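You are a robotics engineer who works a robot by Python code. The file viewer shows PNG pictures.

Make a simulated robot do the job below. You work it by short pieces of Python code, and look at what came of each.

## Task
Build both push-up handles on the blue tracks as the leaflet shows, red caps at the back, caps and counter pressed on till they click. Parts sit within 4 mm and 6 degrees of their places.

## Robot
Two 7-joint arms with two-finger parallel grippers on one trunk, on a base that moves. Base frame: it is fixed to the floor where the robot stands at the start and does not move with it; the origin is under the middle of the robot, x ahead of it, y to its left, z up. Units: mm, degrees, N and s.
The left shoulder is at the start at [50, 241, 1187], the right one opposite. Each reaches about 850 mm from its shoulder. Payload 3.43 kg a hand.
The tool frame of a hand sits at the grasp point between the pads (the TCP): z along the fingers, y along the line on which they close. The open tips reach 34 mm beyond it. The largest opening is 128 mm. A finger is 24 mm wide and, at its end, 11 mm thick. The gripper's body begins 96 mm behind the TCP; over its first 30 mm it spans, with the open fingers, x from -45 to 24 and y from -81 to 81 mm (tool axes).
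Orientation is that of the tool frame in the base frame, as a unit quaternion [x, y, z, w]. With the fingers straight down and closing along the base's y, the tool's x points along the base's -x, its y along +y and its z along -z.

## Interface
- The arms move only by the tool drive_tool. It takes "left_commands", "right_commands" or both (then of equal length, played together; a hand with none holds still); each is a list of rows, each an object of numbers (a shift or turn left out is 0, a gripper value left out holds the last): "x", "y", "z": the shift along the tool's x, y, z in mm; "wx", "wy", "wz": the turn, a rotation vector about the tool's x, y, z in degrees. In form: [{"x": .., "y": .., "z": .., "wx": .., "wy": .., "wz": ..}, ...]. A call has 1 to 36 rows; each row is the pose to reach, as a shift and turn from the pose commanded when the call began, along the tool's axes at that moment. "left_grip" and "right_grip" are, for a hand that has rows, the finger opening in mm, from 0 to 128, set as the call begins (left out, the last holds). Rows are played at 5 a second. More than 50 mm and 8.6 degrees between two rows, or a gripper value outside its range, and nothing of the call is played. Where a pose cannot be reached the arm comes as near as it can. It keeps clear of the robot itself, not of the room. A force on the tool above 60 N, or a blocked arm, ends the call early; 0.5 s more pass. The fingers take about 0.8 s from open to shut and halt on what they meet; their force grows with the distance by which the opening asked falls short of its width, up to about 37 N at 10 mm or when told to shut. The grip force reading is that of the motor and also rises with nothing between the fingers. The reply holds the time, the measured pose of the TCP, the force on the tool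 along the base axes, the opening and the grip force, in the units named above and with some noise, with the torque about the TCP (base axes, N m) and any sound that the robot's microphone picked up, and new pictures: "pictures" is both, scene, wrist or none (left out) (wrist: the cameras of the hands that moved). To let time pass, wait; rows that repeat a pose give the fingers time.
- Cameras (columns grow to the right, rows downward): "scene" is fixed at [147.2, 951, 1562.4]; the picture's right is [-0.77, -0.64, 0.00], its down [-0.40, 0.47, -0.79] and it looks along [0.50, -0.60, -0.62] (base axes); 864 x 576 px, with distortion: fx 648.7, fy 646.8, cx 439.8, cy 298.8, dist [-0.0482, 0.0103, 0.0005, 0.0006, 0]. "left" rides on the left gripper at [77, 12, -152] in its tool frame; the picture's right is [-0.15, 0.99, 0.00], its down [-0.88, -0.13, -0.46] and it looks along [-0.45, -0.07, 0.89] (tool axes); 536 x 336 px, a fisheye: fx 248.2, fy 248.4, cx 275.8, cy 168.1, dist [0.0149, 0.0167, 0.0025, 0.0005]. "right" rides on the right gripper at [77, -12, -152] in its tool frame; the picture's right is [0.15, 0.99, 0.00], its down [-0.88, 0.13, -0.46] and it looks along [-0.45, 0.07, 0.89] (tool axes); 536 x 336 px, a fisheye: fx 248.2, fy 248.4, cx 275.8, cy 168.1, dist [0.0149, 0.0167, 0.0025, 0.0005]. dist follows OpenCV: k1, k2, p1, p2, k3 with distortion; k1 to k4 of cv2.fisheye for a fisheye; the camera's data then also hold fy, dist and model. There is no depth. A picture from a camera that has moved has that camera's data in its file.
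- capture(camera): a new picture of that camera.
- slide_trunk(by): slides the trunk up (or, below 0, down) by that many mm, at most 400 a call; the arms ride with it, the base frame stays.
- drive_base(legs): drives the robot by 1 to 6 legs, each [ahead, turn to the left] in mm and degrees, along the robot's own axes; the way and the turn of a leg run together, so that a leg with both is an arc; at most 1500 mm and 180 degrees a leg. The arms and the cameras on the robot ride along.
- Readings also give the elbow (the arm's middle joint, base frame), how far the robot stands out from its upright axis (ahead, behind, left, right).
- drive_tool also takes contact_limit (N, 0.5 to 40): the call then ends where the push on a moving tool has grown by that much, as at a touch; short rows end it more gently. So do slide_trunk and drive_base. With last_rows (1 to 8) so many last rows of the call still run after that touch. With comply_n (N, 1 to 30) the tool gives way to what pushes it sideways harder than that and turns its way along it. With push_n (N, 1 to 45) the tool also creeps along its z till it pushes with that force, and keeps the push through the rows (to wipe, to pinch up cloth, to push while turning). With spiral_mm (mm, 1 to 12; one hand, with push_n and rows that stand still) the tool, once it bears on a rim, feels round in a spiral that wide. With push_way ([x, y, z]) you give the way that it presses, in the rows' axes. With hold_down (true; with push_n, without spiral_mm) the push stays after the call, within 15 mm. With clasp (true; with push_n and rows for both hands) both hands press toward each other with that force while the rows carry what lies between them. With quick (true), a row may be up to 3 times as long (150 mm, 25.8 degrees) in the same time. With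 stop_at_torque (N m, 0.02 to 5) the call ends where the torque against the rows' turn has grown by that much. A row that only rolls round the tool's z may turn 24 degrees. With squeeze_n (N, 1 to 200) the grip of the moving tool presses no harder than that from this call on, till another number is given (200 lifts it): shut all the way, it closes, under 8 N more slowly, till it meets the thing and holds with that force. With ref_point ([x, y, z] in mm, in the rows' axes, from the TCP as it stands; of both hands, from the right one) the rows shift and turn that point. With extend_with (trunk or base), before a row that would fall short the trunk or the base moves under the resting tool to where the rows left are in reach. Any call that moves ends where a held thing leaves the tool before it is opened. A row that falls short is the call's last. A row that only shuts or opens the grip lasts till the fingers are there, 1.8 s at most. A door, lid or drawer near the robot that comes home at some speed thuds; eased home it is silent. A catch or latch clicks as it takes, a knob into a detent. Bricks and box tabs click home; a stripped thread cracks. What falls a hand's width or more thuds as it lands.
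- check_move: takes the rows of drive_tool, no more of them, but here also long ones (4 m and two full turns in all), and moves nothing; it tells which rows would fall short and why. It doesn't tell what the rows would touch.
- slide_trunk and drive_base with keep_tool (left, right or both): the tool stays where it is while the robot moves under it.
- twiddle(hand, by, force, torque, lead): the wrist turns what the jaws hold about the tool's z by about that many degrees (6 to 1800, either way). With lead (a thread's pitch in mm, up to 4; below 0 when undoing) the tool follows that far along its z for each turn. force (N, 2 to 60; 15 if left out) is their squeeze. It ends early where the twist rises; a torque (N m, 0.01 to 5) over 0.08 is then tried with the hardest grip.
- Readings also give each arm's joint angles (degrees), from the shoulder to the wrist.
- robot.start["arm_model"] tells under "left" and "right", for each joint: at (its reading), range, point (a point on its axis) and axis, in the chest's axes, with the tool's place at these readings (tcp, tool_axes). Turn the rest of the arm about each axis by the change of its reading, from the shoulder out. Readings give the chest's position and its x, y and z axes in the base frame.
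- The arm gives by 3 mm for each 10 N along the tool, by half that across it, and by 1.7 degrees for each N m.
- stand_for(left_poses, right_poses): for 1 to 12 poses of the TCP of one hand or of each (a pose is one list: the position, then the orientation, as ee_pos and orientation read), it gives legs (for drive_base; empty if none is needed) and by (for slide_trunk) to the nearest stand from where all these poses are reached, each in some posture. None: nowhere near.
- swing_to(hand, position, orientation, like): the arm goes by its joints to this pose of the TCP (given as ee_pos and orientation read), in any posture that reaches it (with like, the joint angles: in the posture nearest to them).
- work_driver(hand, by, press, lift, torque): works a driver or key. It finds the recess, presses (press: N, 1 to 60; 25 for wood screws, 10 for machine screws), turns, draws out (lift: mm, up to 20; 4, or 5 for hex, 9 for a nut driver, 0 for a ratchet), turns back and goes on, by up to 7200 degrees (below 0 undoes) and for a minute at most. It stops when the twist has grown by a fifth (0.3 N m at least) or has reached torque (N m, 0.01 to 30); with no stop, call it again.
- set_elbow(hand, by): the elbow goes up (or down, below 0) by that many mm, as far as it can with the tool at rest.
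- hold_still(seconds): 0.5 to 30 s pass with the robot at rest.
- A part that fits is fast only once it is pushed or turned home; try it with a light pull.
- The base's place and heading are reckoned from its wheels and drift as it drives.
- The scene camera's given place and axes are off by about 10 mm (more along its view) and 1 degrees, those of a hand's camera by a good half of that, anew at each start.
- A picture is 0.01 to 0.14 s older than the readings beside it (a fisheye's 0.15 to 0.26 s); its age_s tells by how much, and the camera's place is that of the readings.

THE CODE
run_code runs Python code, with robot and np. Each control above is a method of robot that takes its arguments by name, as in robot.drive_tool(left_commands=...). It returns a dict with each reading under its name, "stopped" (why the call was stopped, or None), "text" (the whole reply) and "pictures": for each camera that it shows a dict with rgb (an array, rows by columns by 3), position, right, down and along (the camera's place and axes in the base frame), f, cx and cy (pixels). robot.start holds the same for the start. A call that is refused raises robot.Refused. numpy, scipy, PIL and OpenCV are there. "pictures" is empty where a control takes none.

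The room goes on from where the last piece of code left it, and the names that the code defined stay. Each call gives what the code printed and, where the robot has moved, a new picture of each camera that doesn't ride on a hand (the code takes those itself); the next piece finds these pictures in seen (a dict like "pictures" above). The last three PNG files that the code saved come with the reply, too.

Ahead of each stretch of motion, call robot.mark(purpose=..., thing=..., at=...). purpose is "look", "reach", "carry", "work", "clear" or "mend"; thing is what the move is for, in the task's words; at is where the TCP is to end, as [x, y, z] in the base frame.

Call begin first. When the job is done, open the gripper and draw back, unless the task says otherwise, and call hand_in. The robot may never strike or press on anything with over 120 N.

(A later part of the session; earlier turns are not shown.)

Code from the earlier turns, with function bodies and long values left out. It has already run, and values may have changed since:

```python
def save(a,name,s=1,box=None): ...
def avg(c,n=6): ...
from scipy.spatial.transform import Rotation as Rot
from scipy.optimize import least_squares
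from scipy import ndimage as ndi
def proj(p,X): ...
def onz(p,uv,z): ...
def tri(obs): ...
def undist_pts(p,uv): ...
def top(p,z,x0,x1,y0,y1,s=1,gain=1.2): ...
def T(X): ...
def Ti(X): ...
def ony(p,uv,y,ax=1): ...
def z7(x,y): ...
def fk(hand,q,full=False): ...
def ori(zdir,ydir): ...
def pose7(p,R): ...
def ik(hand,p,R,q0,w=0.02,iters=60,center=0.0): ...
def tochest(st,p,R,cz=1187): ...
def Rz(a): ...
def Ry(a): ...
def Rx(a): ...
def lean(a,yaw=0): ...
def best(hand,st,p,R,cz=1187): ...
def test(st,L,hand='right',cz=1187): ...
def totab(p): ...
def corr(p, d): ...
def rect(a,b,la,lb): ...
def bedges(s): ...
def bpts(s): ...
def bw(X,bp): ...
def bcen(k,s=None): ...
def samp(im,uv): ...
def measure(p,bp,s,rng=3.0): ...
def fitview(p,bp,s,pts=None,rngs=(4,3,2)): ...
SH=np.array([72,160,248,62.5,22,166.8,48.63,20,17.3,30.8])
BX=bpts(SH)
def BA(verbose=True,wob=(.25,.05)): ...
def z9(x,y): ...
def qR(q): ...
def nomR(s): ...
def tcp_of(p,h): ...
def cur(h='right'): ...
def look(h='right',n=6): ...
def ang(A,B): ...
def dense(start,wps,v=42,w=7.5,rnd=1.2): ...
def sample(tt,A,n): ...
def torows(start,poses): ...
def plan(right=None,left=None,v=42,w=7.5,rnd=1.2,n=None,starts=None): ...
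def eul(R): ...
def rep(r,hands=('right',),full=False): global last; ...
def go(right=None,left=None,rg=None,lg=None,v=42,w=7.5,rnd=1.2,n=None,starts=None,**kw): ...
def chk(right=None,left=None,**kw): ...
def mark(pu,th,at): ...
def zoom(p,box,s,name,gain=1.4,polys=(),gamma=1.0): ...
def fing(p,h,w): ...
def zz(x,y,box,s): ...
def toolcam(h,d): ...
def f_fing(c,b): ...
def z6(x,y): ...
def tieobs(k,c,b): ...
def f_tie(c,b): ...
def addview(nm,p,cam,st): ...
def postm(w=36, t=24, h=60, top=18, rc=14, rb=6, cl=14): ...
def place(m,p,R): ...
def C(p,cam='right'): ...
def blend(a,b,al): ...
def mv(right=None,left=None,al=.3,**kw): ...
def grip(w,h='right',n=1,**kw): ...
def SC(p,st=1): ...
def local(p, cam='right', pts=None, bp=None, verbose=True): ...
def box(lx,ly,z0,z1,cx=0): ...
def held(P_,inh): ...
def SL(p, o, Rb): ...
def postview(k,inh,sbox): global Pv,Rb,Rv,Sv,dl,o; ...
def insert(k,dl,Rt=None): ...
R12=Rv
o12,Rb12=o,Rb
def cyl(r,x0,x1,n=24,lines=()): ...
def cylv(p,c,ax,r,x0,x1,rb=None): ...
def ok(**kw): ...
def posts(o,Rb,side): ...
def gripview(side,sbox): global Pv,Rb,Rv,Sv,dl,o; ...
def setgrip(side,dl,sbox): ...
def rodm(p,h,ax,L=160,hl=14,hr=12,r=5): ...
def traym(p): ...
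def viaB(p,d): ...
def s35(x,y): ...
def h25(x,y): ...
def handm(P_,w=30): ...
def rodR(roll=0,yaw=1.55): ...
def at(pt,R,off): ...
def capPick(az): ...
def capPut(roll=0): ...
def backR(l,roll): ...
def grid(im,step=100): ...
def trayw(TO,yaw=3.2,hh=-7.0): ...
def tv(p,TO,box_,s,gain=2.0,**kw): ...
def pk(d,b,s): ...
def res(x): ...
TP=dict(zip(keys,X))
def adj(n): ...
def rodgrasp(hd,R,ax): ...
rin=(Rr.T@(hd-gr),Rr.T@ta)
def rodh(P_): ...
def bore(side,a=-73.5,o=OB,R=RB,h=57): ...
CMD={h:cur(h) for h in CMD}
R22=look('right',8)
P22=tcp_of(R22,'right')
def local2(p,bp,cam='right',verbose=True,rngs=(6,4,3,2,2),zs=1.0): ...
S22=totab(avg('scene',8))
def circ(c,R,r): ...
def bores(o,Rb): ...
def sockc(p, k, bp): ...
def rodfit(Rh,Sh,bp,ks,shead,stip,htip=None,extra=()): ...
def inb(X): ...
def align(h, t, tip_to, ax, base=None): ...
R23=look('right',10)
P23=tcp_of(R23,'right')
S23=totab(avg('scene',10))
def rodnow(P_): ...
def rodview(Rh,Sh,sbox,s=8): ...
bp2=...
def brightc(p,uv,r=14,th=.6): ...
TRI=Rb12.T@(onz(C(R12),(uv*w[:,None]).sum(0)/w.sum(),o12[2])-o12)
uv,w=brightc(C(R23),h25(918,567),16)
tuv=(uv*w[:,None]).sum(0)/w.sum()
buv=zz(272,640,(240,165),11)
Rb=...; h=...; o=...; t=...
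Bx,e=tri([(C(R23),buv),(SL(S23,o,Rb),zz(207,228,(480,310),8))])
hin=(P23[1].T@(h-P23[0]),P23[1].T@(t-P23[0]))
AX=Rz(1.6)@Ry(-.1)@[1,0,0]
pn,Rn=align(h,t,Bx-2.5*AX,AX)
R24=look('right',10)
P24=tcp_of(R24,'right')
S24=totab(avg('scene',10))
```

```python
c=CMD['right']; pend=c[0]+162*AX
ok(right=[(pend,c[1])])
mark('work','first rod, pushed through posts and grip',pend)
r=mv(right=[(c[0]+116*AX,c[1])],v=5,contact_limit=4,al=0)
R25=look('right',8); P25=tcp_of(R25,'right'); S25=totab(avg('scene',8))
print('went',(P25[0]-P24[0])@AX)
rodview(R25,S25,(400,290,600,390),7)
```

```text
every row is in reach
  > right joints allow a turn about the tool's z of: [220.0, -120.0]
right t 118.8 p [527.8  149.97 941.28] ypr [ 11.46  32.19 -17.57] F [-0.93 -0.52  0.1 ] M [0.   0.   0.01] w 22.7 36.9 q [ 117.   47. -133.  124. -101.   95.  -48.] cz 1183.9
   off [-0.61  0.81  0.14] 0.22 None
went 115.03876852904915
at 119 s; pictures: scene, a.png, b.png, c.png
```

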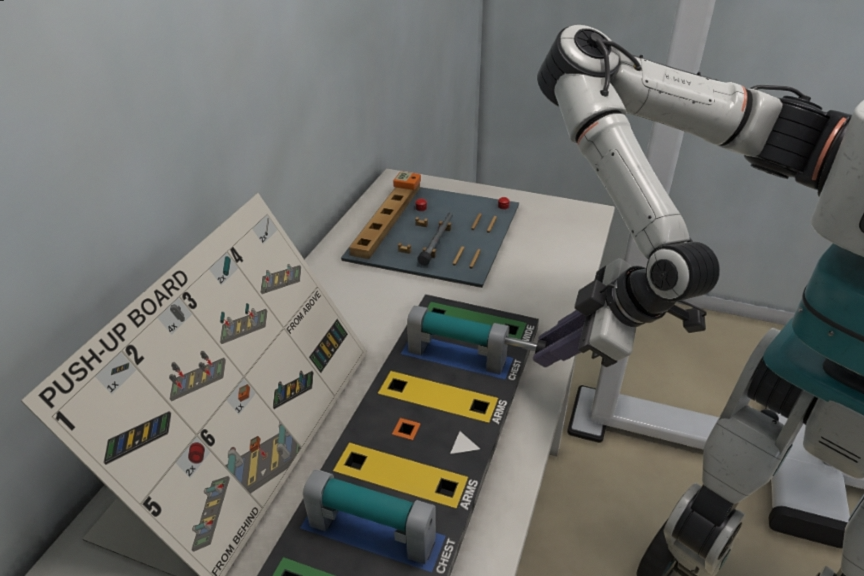

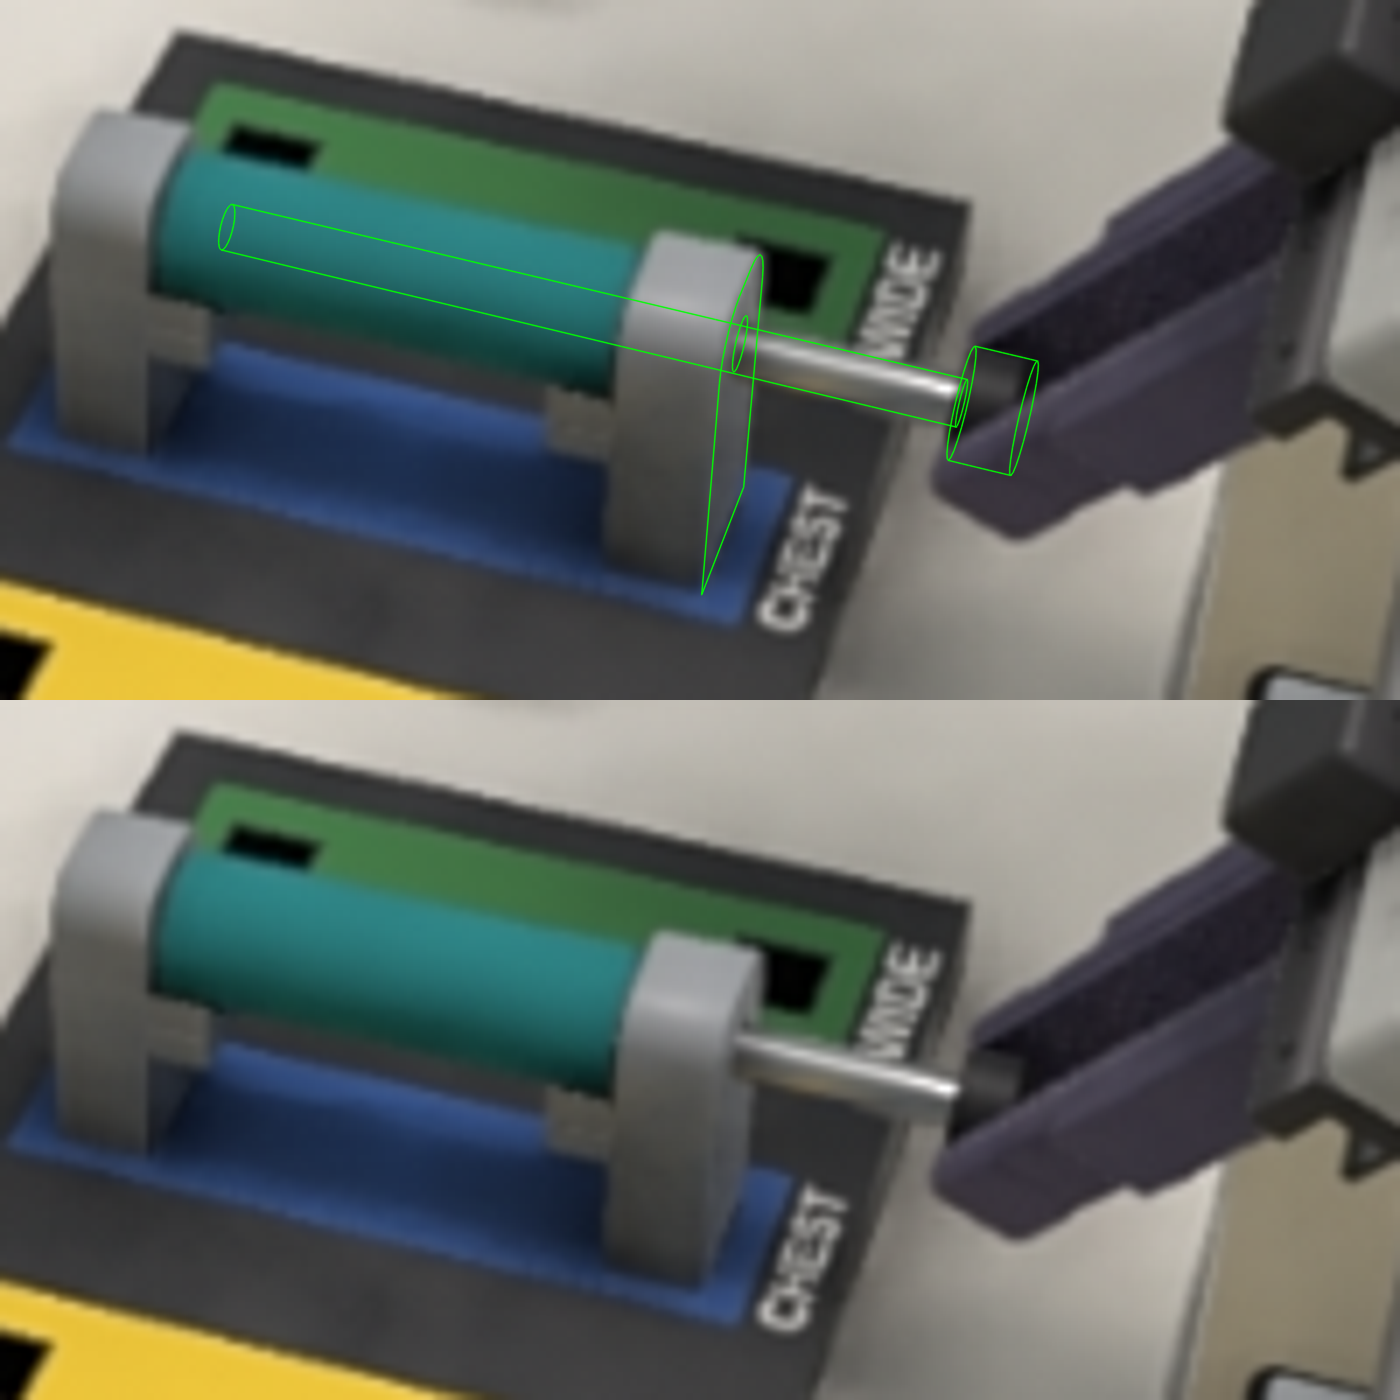

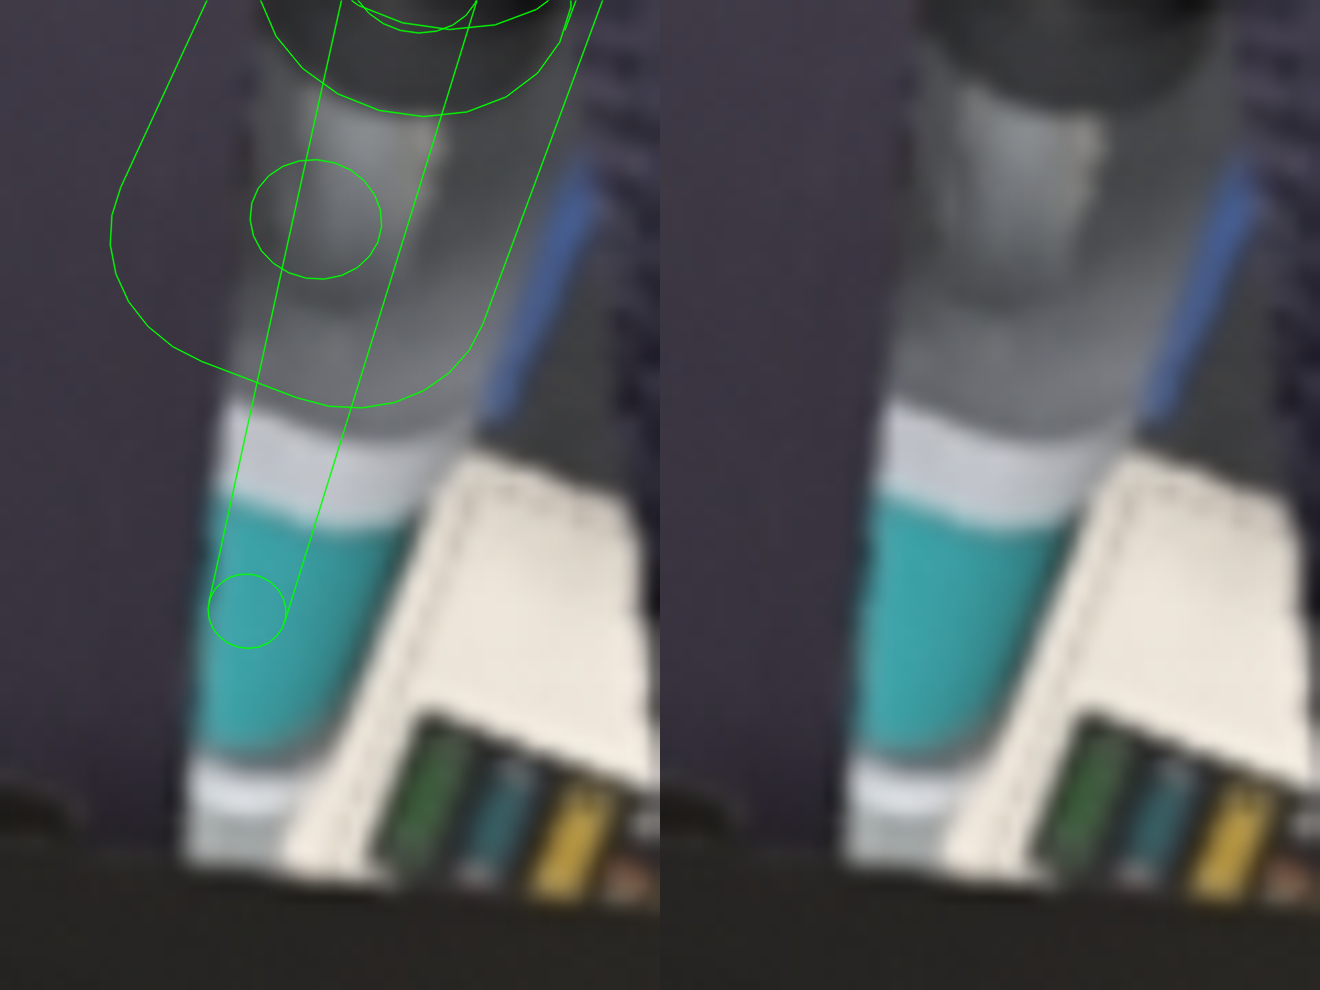

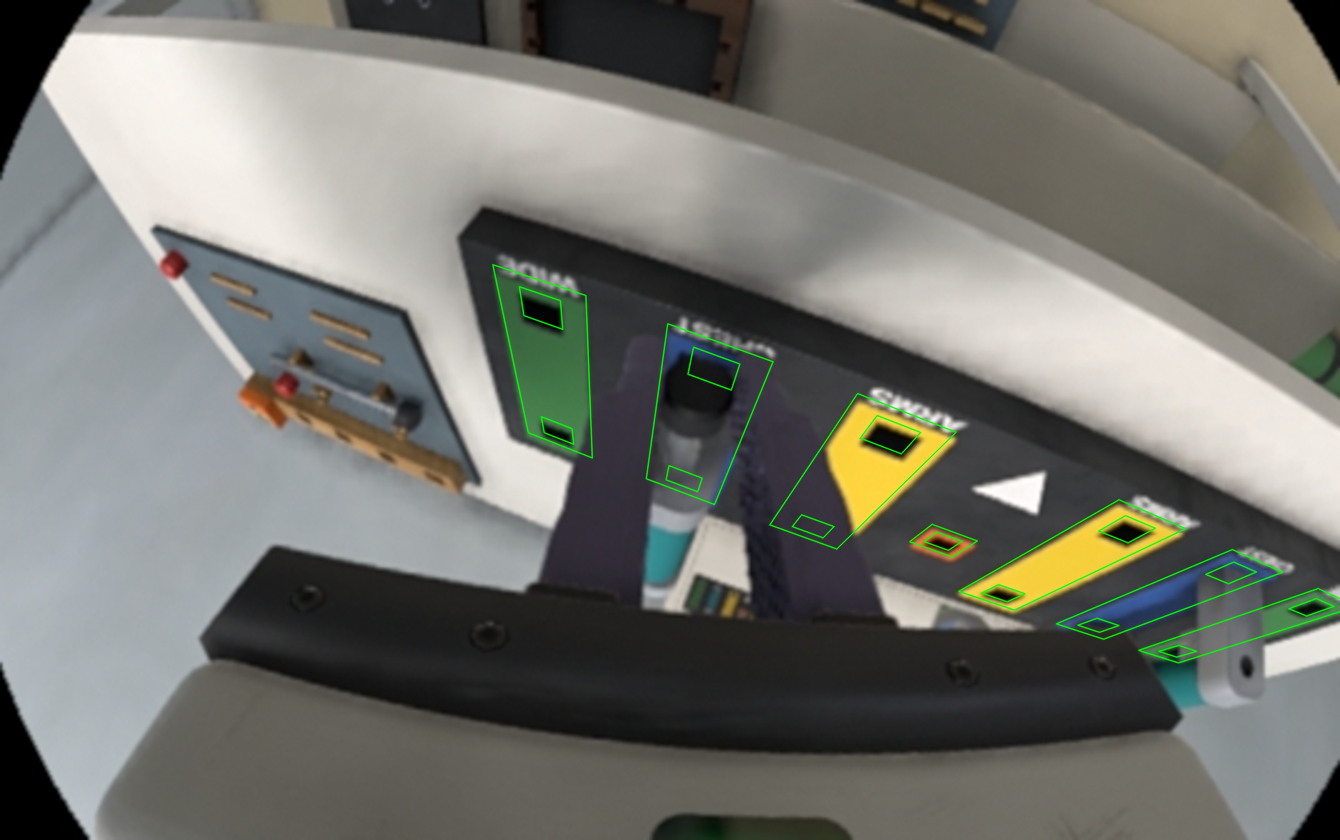

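```python
c=CMD['right']
r=mv(right=[(c[0]+50*AX,c[1])],v=3.5,contact_limit=4,al=0)
R26=look('right',8); P26=tcp_of(R26,'right'); S26=totab(avg('scene',8))
print('went',(P26[0]-P24[0])@AX)
o,Rb,bp2=local2(R26,np.array([672,308,863.5,1.6]))
print(inb(rodnow(P26)[0]))
rodview(R26,S26,(380,285,560,385),7)
```

```text
> right joints allow a turn about the tool's z of: [230.0, -110.0]
  > stopped in row 16 (right hand): the force on the tool changed by as much as was asked; the commanded pose now lies on the row's line, as far along as the tool got
right t 122.5 p [573.11 150.57 941.1 ] ypr [ 11.37  32.3  -17.46] F [-1.34 -0.48  2.1 ] M [-0.   -0.01 -0.05] w 22.7 36.8 q [ 114.   54. -130.  120. -107.   97.  -57.] cz 1184.3
   off [-5.29  0.02 -0.12] 0.35 stopped in row 16 (right hand): the force on the tool changed by as much as was asked; the commanded pose now lies on the row's line, as far along as the tool got
went 160.34279085315524
board [671.51 307.39 864.07   1.8   -0.36   0.01] +- [0.26 0.16 0.39 0.07 0.04 0.08] 112 0.11
[ -75.6  -158.69   55.59]
at 123 s; pictures: scene, a.png, b.png, c.png
```

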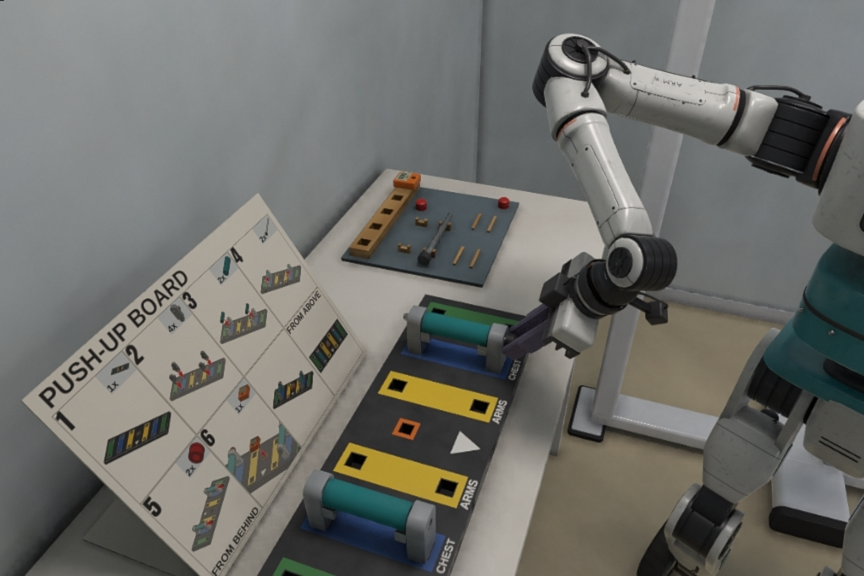

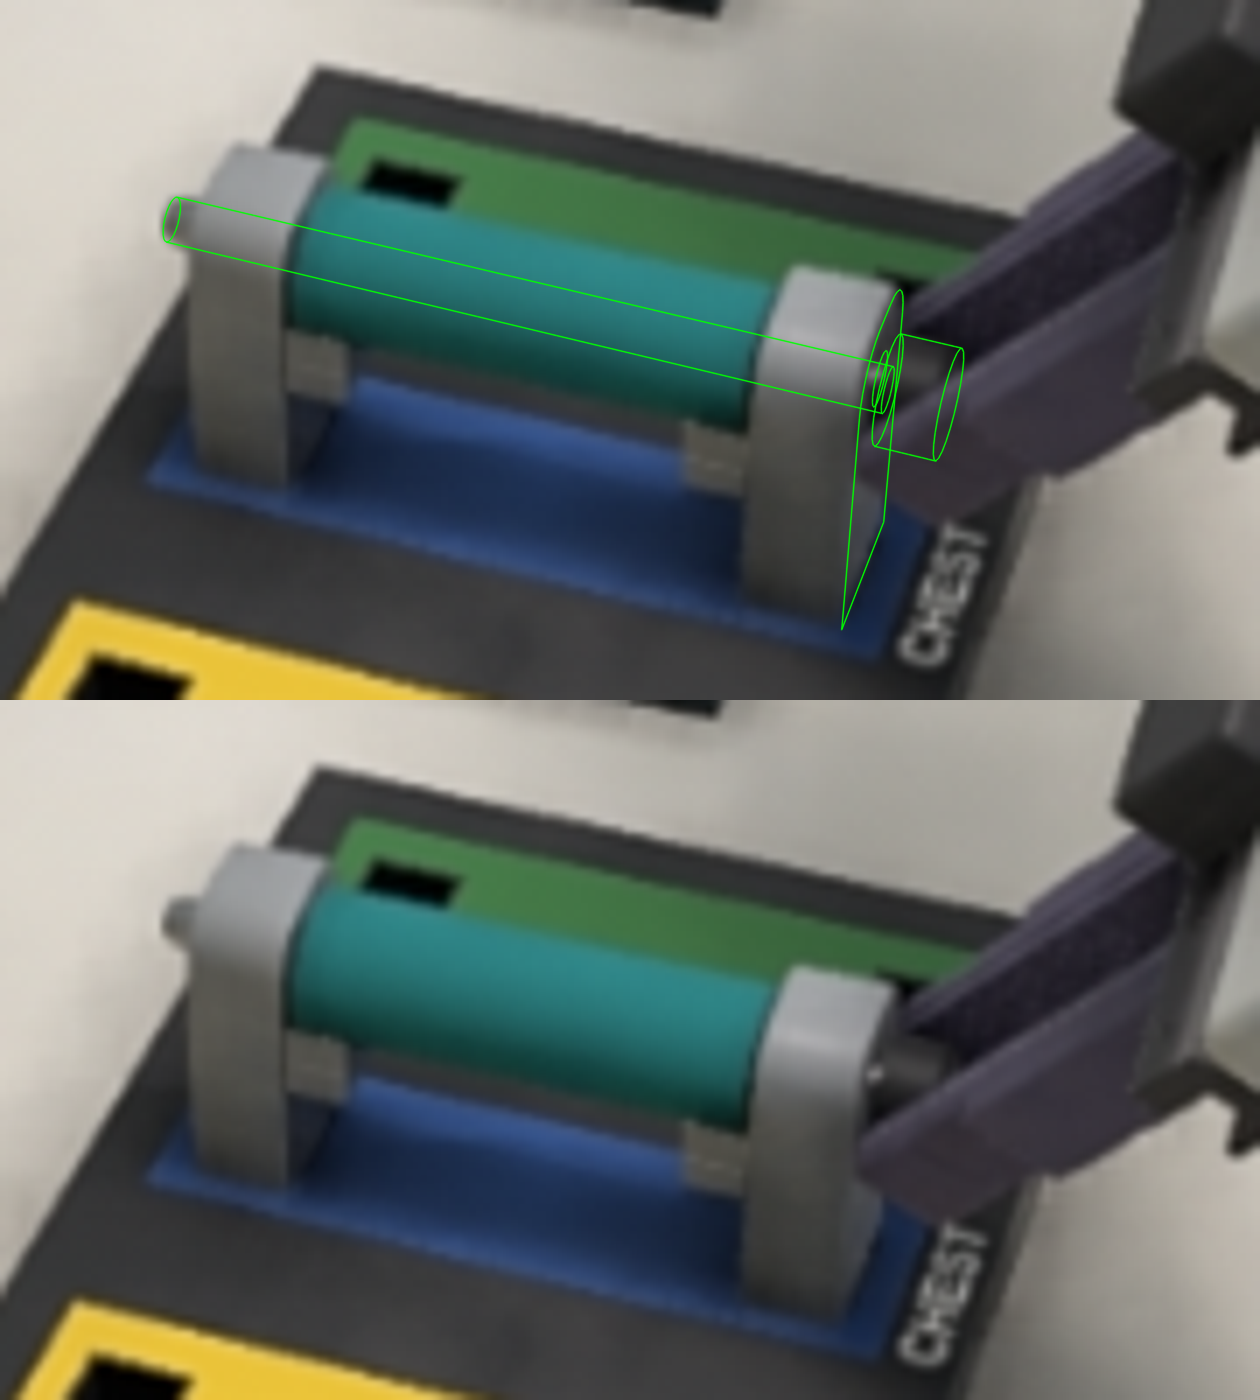

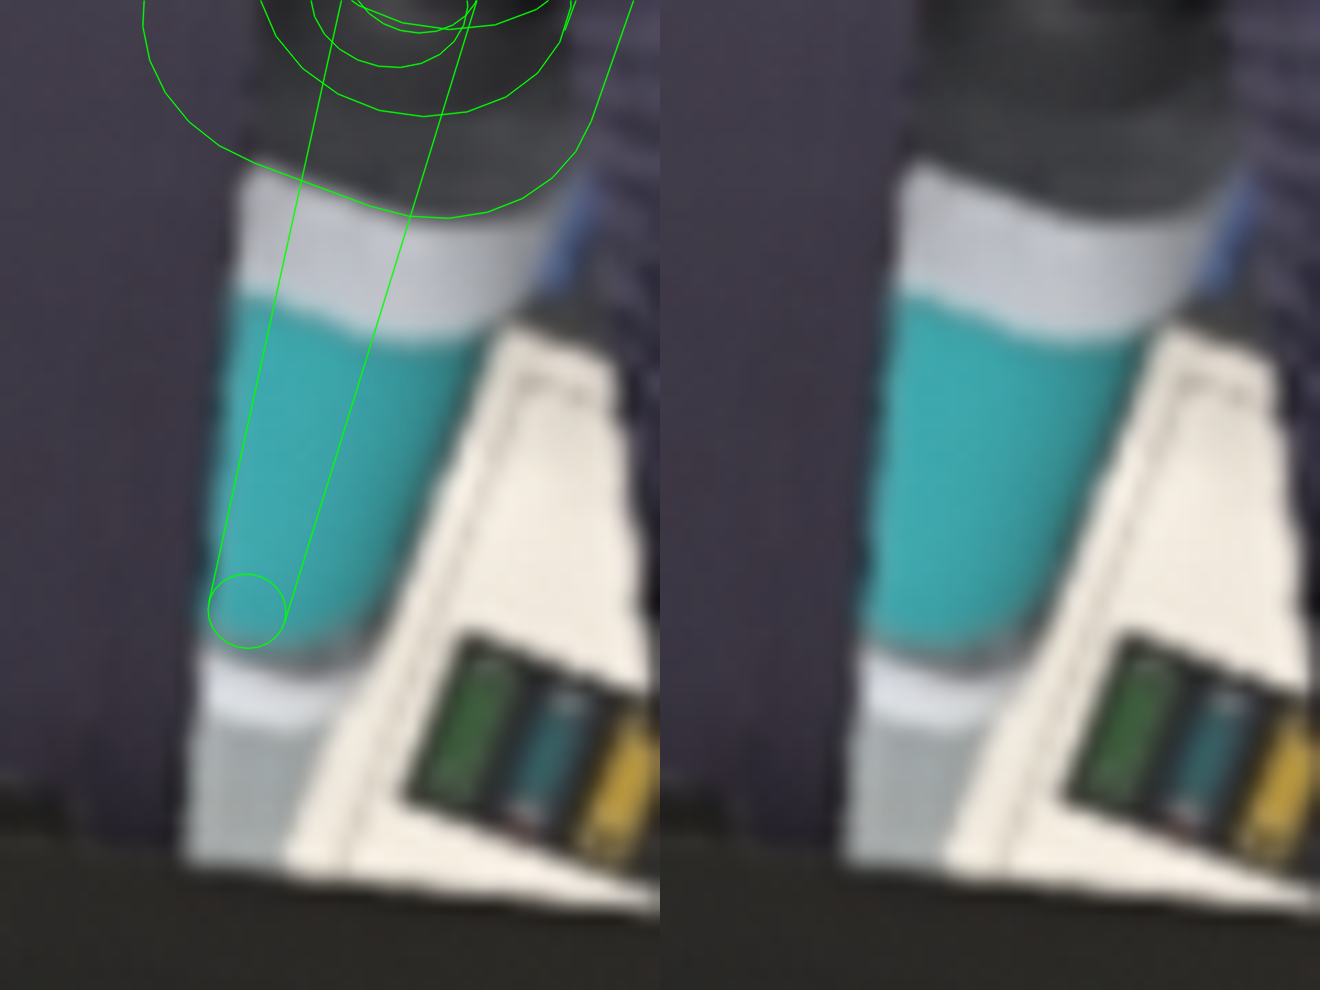

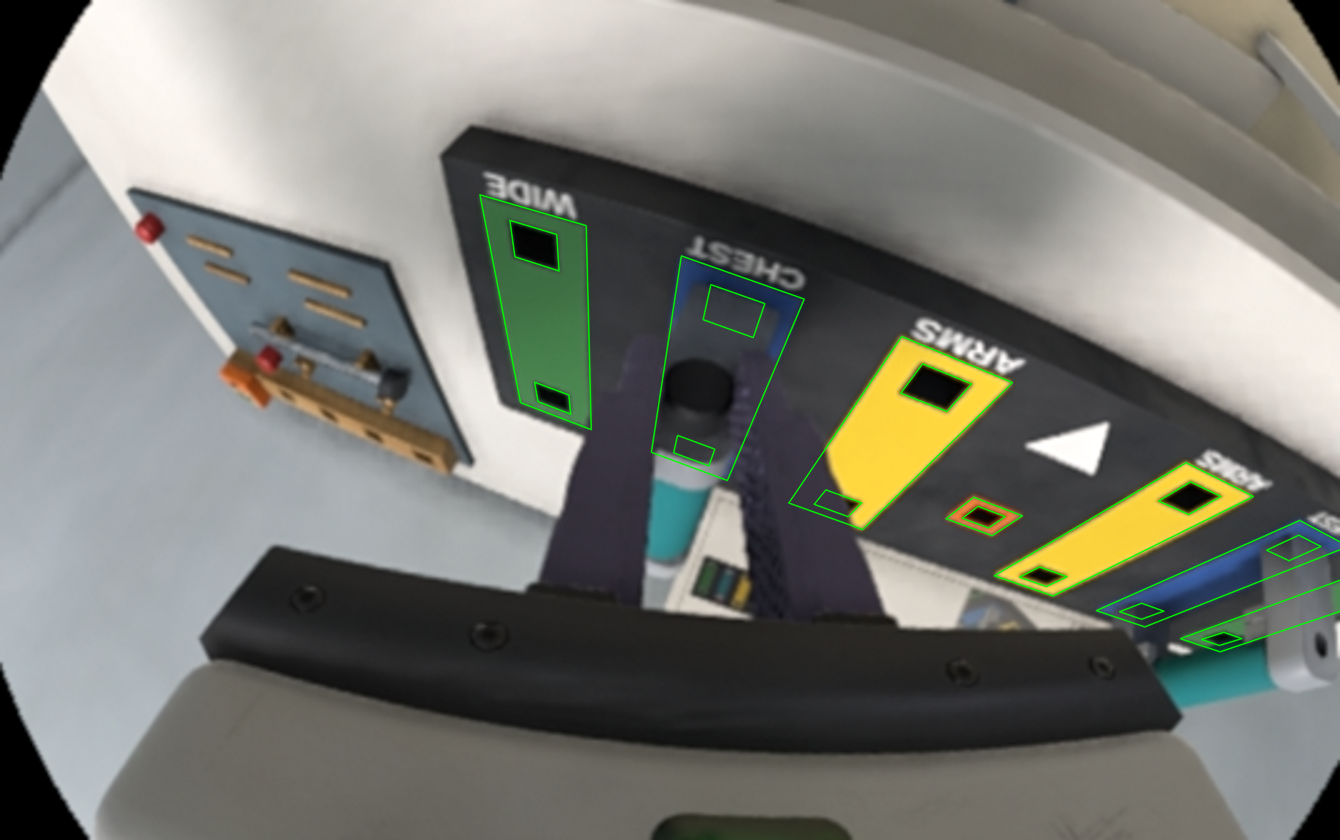

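```python
hd=np.array([818.5,-89.2,862.6]); Rr=rodR(0,-86.7); ta=Rz(-86.7)@[1,0,0]; gr=rodgrasp(hd,Rr,ta)
p0,R0_=cur()
wp=[(p0+[-25,0,35],R0_),([640,50,1000],rodR(-6,-35)),(gr+[-10,12,75],Rr),(gr+[0,5,26],Rr)]
ok(right=wp)
mark('clear','first rod',p0+[-25,0,35])
r=grip(40)
mark('reach','second rod',gr)
r=mv(right=wp)
R27=look('right',8); p=C(R27); S27=totab(avg('scene',8))
sh=np.array([.7,7.8,1.3])
zoom(p,(200,85,460,235),6,'a.png',2,rodm(p,hd,ta,hl=13)+[(X+sh)[None] for X in TP.values()],gamma=.8)
zoom(S27,(380,285,560,385),7,'b.png',1.3)
```

```text
every row is in reach
  > right joints allow a turn about the tool's z of: [230.0, -110.0]
right t 123.3 p [573.15 149.34 939.56] ypr [ 11.46  32.24 -17.65] F [-0.6   0.11  0.  ] M [-0.02 -0.02  0.03] w 39.7 0.1 q [ 114.   54. -130.  120. -107.   97.  -57.] cz 1184.3
  > right joints allow a turn about the tool's z of: [210.0, -120.0]
right t 126.9 p [819.38 -56.48 911.16] ypr [-86.48  33.28  -0.49] F [-0.1  -0.28 -0.2 ] M [-0.02  0.01  0.01] w 39.7 0.1 q [ 102.   72. -126.   57.  -96.   96.  -44.] cz 1184.0
   off [2.46 0.24 0.05] 0.50 None
at 127 s; pictures: scene, a.png, b.png
```

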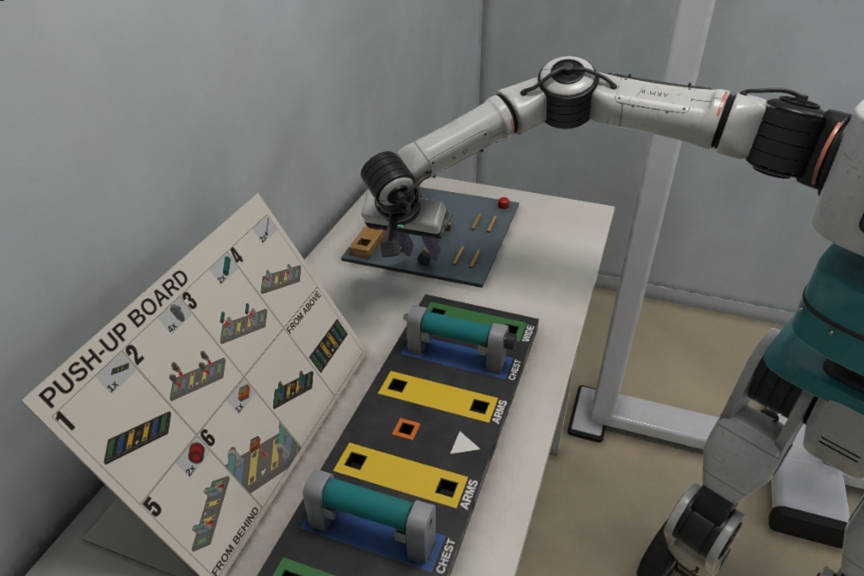

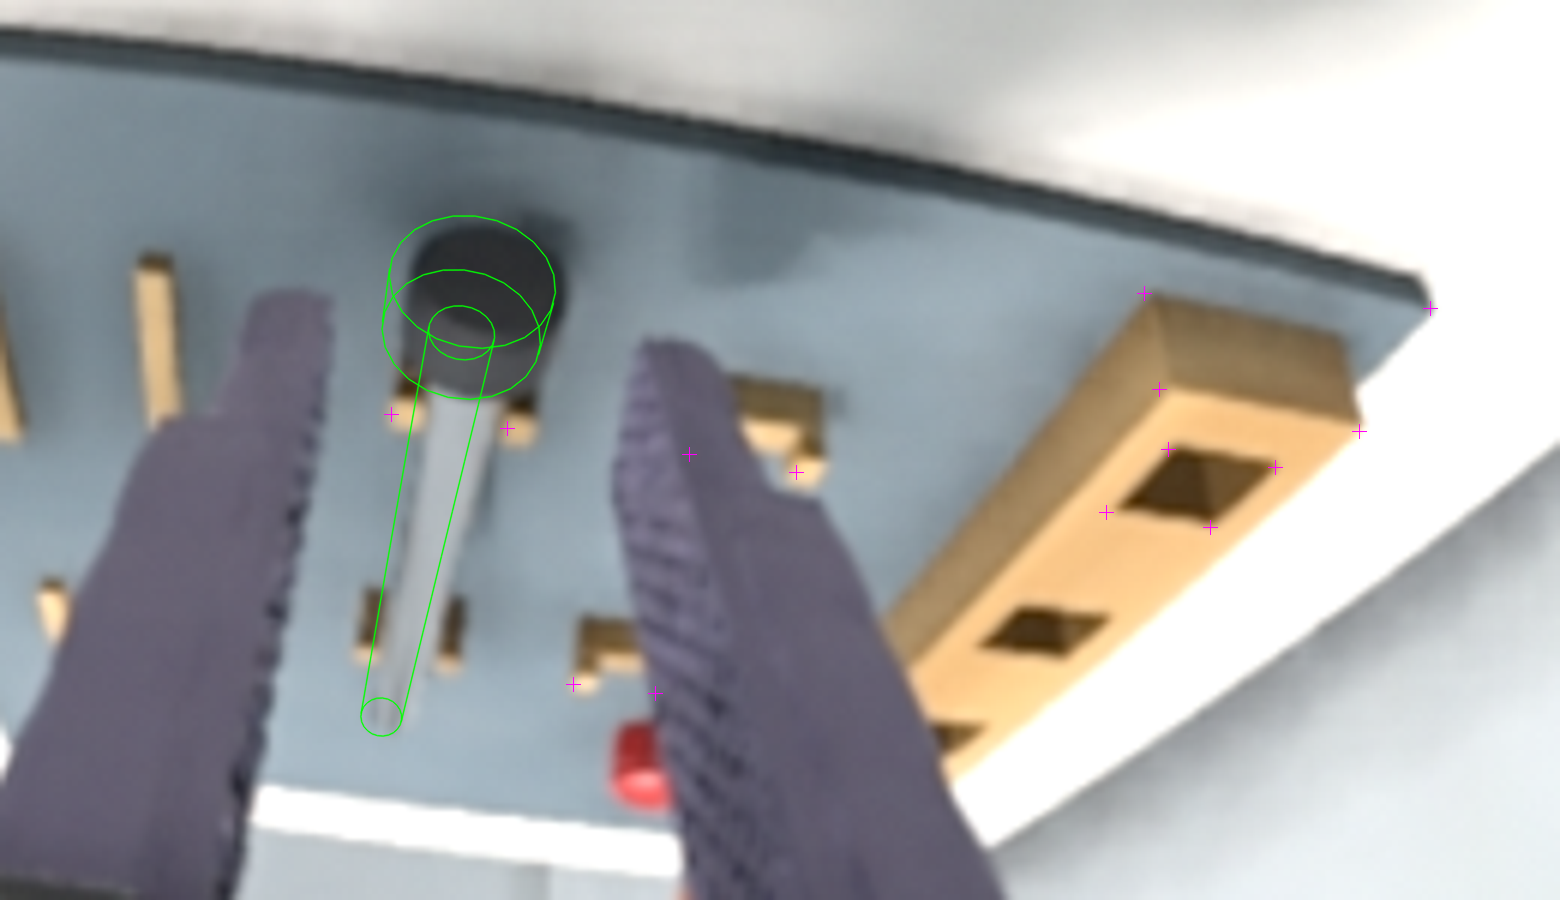

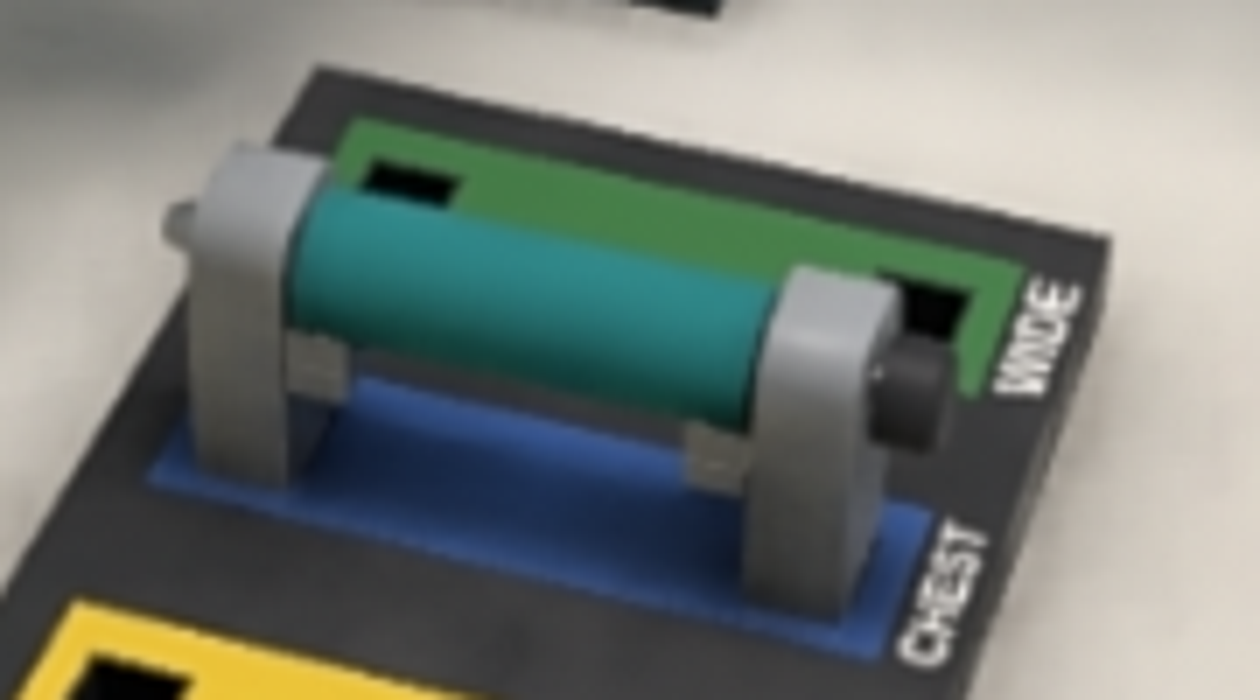

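```python
def trayfit(p,d,z0=1.,zs=1.5):
    X=np.array([TP[k] for k in d]); U=np.array(list(d.values())); piv=p['position']
    def f(x,X): return (X+x[:3]-piv)@Rot.from_rotvec(np.radians(x[3:])).as_matrix().T+piv
    so=least_squares(lambda x:np.r_[((proj(p,f(x,X))-U)/.4).ravel(),x[3:]/[.25,.25,.5],(x[2]-z0)/zs],np.zeros(6))
    print('tray',so.x,'+-',np.sqrt(np.diag(np.linalg.inv(so.jac.T@so.jac))),'%.2f'%np.std(so.fun)); return lambda X:f(so.x,np.asarray(X,float))
f=trayfit(p,pk(dict(hE=(407,414),hF=(517,429),hB=(806,471),hC=(585,684),sFL=(1174,445),sBL=(1282,462),sBR=(1213,523),sFR=(1118,507),rFL=(1165,387),rBL=(1362,427),bFL=(1150,292),tBL=(1432,305)),(200,85),6))
hz=f([818,-90.4,861.4])[2]; hc=onz(p,zz(484,309,(200,85),6),hz); print(f([817.6,-90.4,861.4]),hc)
hd=hc+6.5*ta; gr=rodgrasp(hd,Rr,ta)-.6*ta
d_=gr-tcp_of(R27,'right')[0]; print(d_); assert abs(d_[2]+26)<3 and abs(d_[0])<4
r=mv(right=[(CMD['right'][0]+d_,Rr)],v=8,contact_limit=5)
assert not r['stopped']
r=grip(0)
R28=look('right',8); P28=tcp_of(R28,'right')
rin=(Rr.T@(hd-gr),Rr.T@ta)
save(np.hstack([zoom(C(R28),(235,110,325,240),6,None,2,gamma=.8),zoom(C(R28),(235,110,325,240),6,None,2,rodm(C(R28),*rodh(P28),hl=13),gamma=.8)]),'a.png')
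RsL=rodR(15,1.9); hs=bore(1,-73.5-160-12,np.array([673,307.5,863.7]),Rz(1.7)); ps=hs-RsL@rin[0]; print(ps)
c=CMD['right']
wp=[(c[0]+[0,0,40],c[1]),([700,-10,1000],rodR(0,-68)),([470,230,1000],rodR(8,-25)),(ps+[-12,-35,22],RsL),(ps,RsL)]
chk(right=wp,v=32,w=6)
```

```text
tray [ 2.5   6.31 -0.17 -0.06  0.15  0.28] +- [1.06 0.73 0.73 0.17 0.17 0.21] 0.64
[820.6  -84.13 861.36] [820.92 -84.23 861.36]
[  0.3   -6.17 -27.29]
  > right joints allow a turn about the tool's z of: [210.0, -120.0]
right t 128.5 p [819.2  -62.58 883.88] ypr [-86.36  33.09  -0.41] F [0.13 0.06 0.4 ] M [-0.01 -0.02  0.  ] w 39.7 0.0 q [  98.   72. -126.   56.  -95.   92.  -44.] cz 1184.0
   off [1.24 0.24 0.04] 0.37 None
  > right joints allow a turn about the tool's z of: [210.0, -120.0]
right t 129.2 p [819.35 -62.6  883.67] ypr [-86.35  33.08  -0.4 ] F [-0.43 -0.91  0.3 ] M [ 0.06  0.01 -0.03] w 22.8 36.9 q [  98.   72. -126.   56.  -95.   92.  -44.] cz 1184.0
[394.95 453.39 942.45]
rows [26] every row is in reach
at 129 s; pictures: scene, a.png
```

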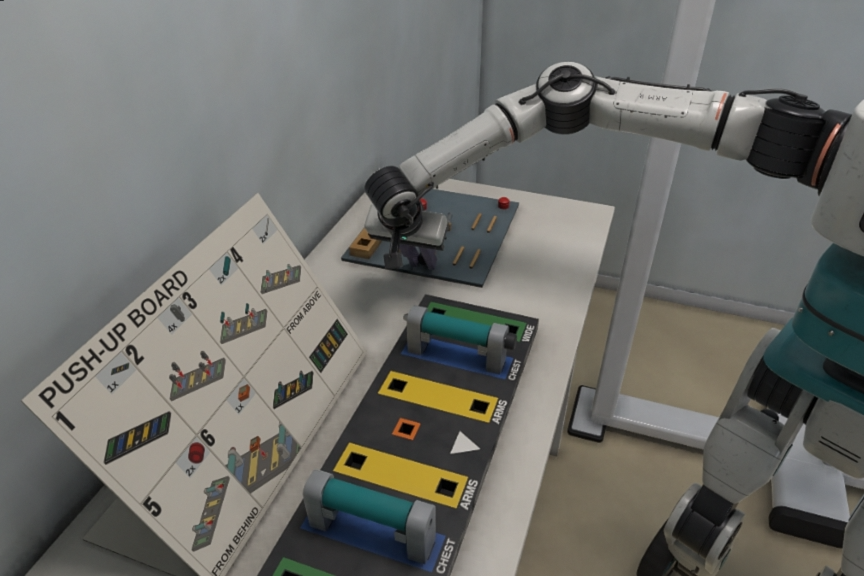

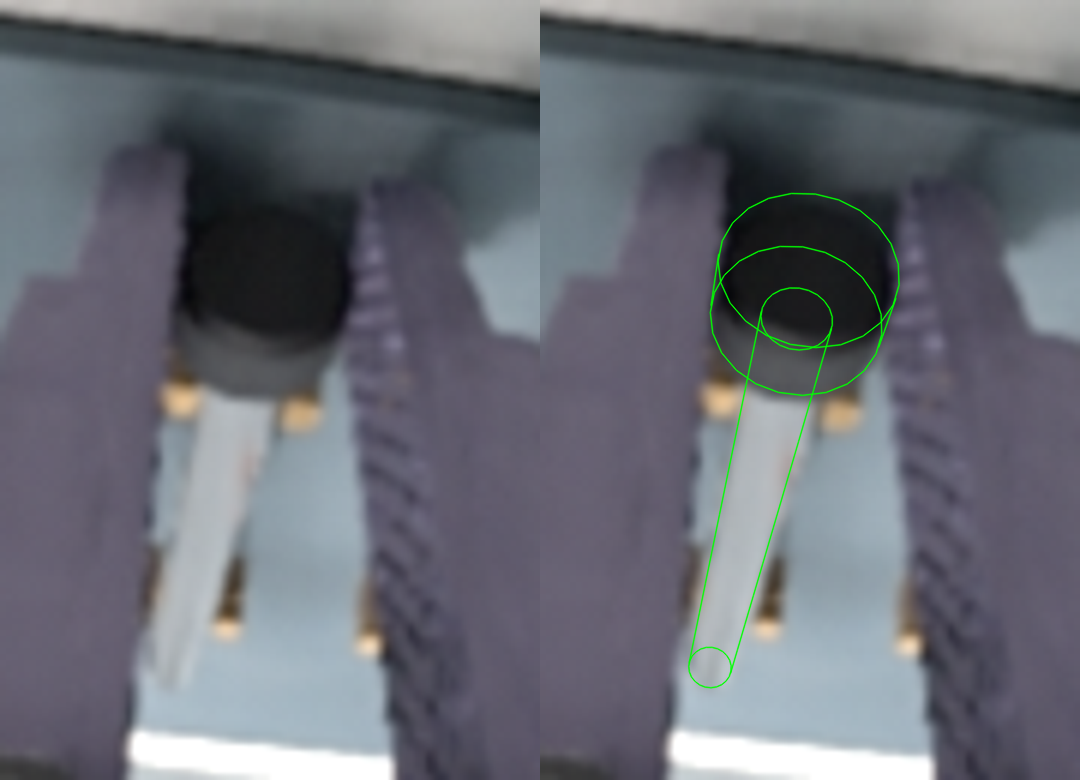

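```python
mark('carry','second rod to the front of the left handle',ps)
r=mv(right=wp,v=32,w=6)
R29=look('right',10); P29=tcp_of(R29,'right'); S29=totab(avg('scene',10))
hin=(rin[0]+[-.5,0,0],rin[0]+160*rin[1]+[-.5,0,0])
o,Rb=np.array([673,307.5,863.7]),Rz(1.7)
rodview(R29,S29,(400,486,620,576),7)
```

```text
> right joints allow a turn about the tool's z of: [240.0, -130.0]
right t 134.9 p [392.4  451.96 939.44] ypr [-7.45 31.88 17.56] F [-0.05  0.76 -0.2 ] M [-0.03  0.03 -0.02] w 22.8 37.0 q [ 102.    6. -118.   76. -106.   81.  -39.] cz 1184.2
   off [-2.56 -1.43 -3.  ] 0.22 None
at 135 s; pictures: scene, a.png, b.png, c.png
```

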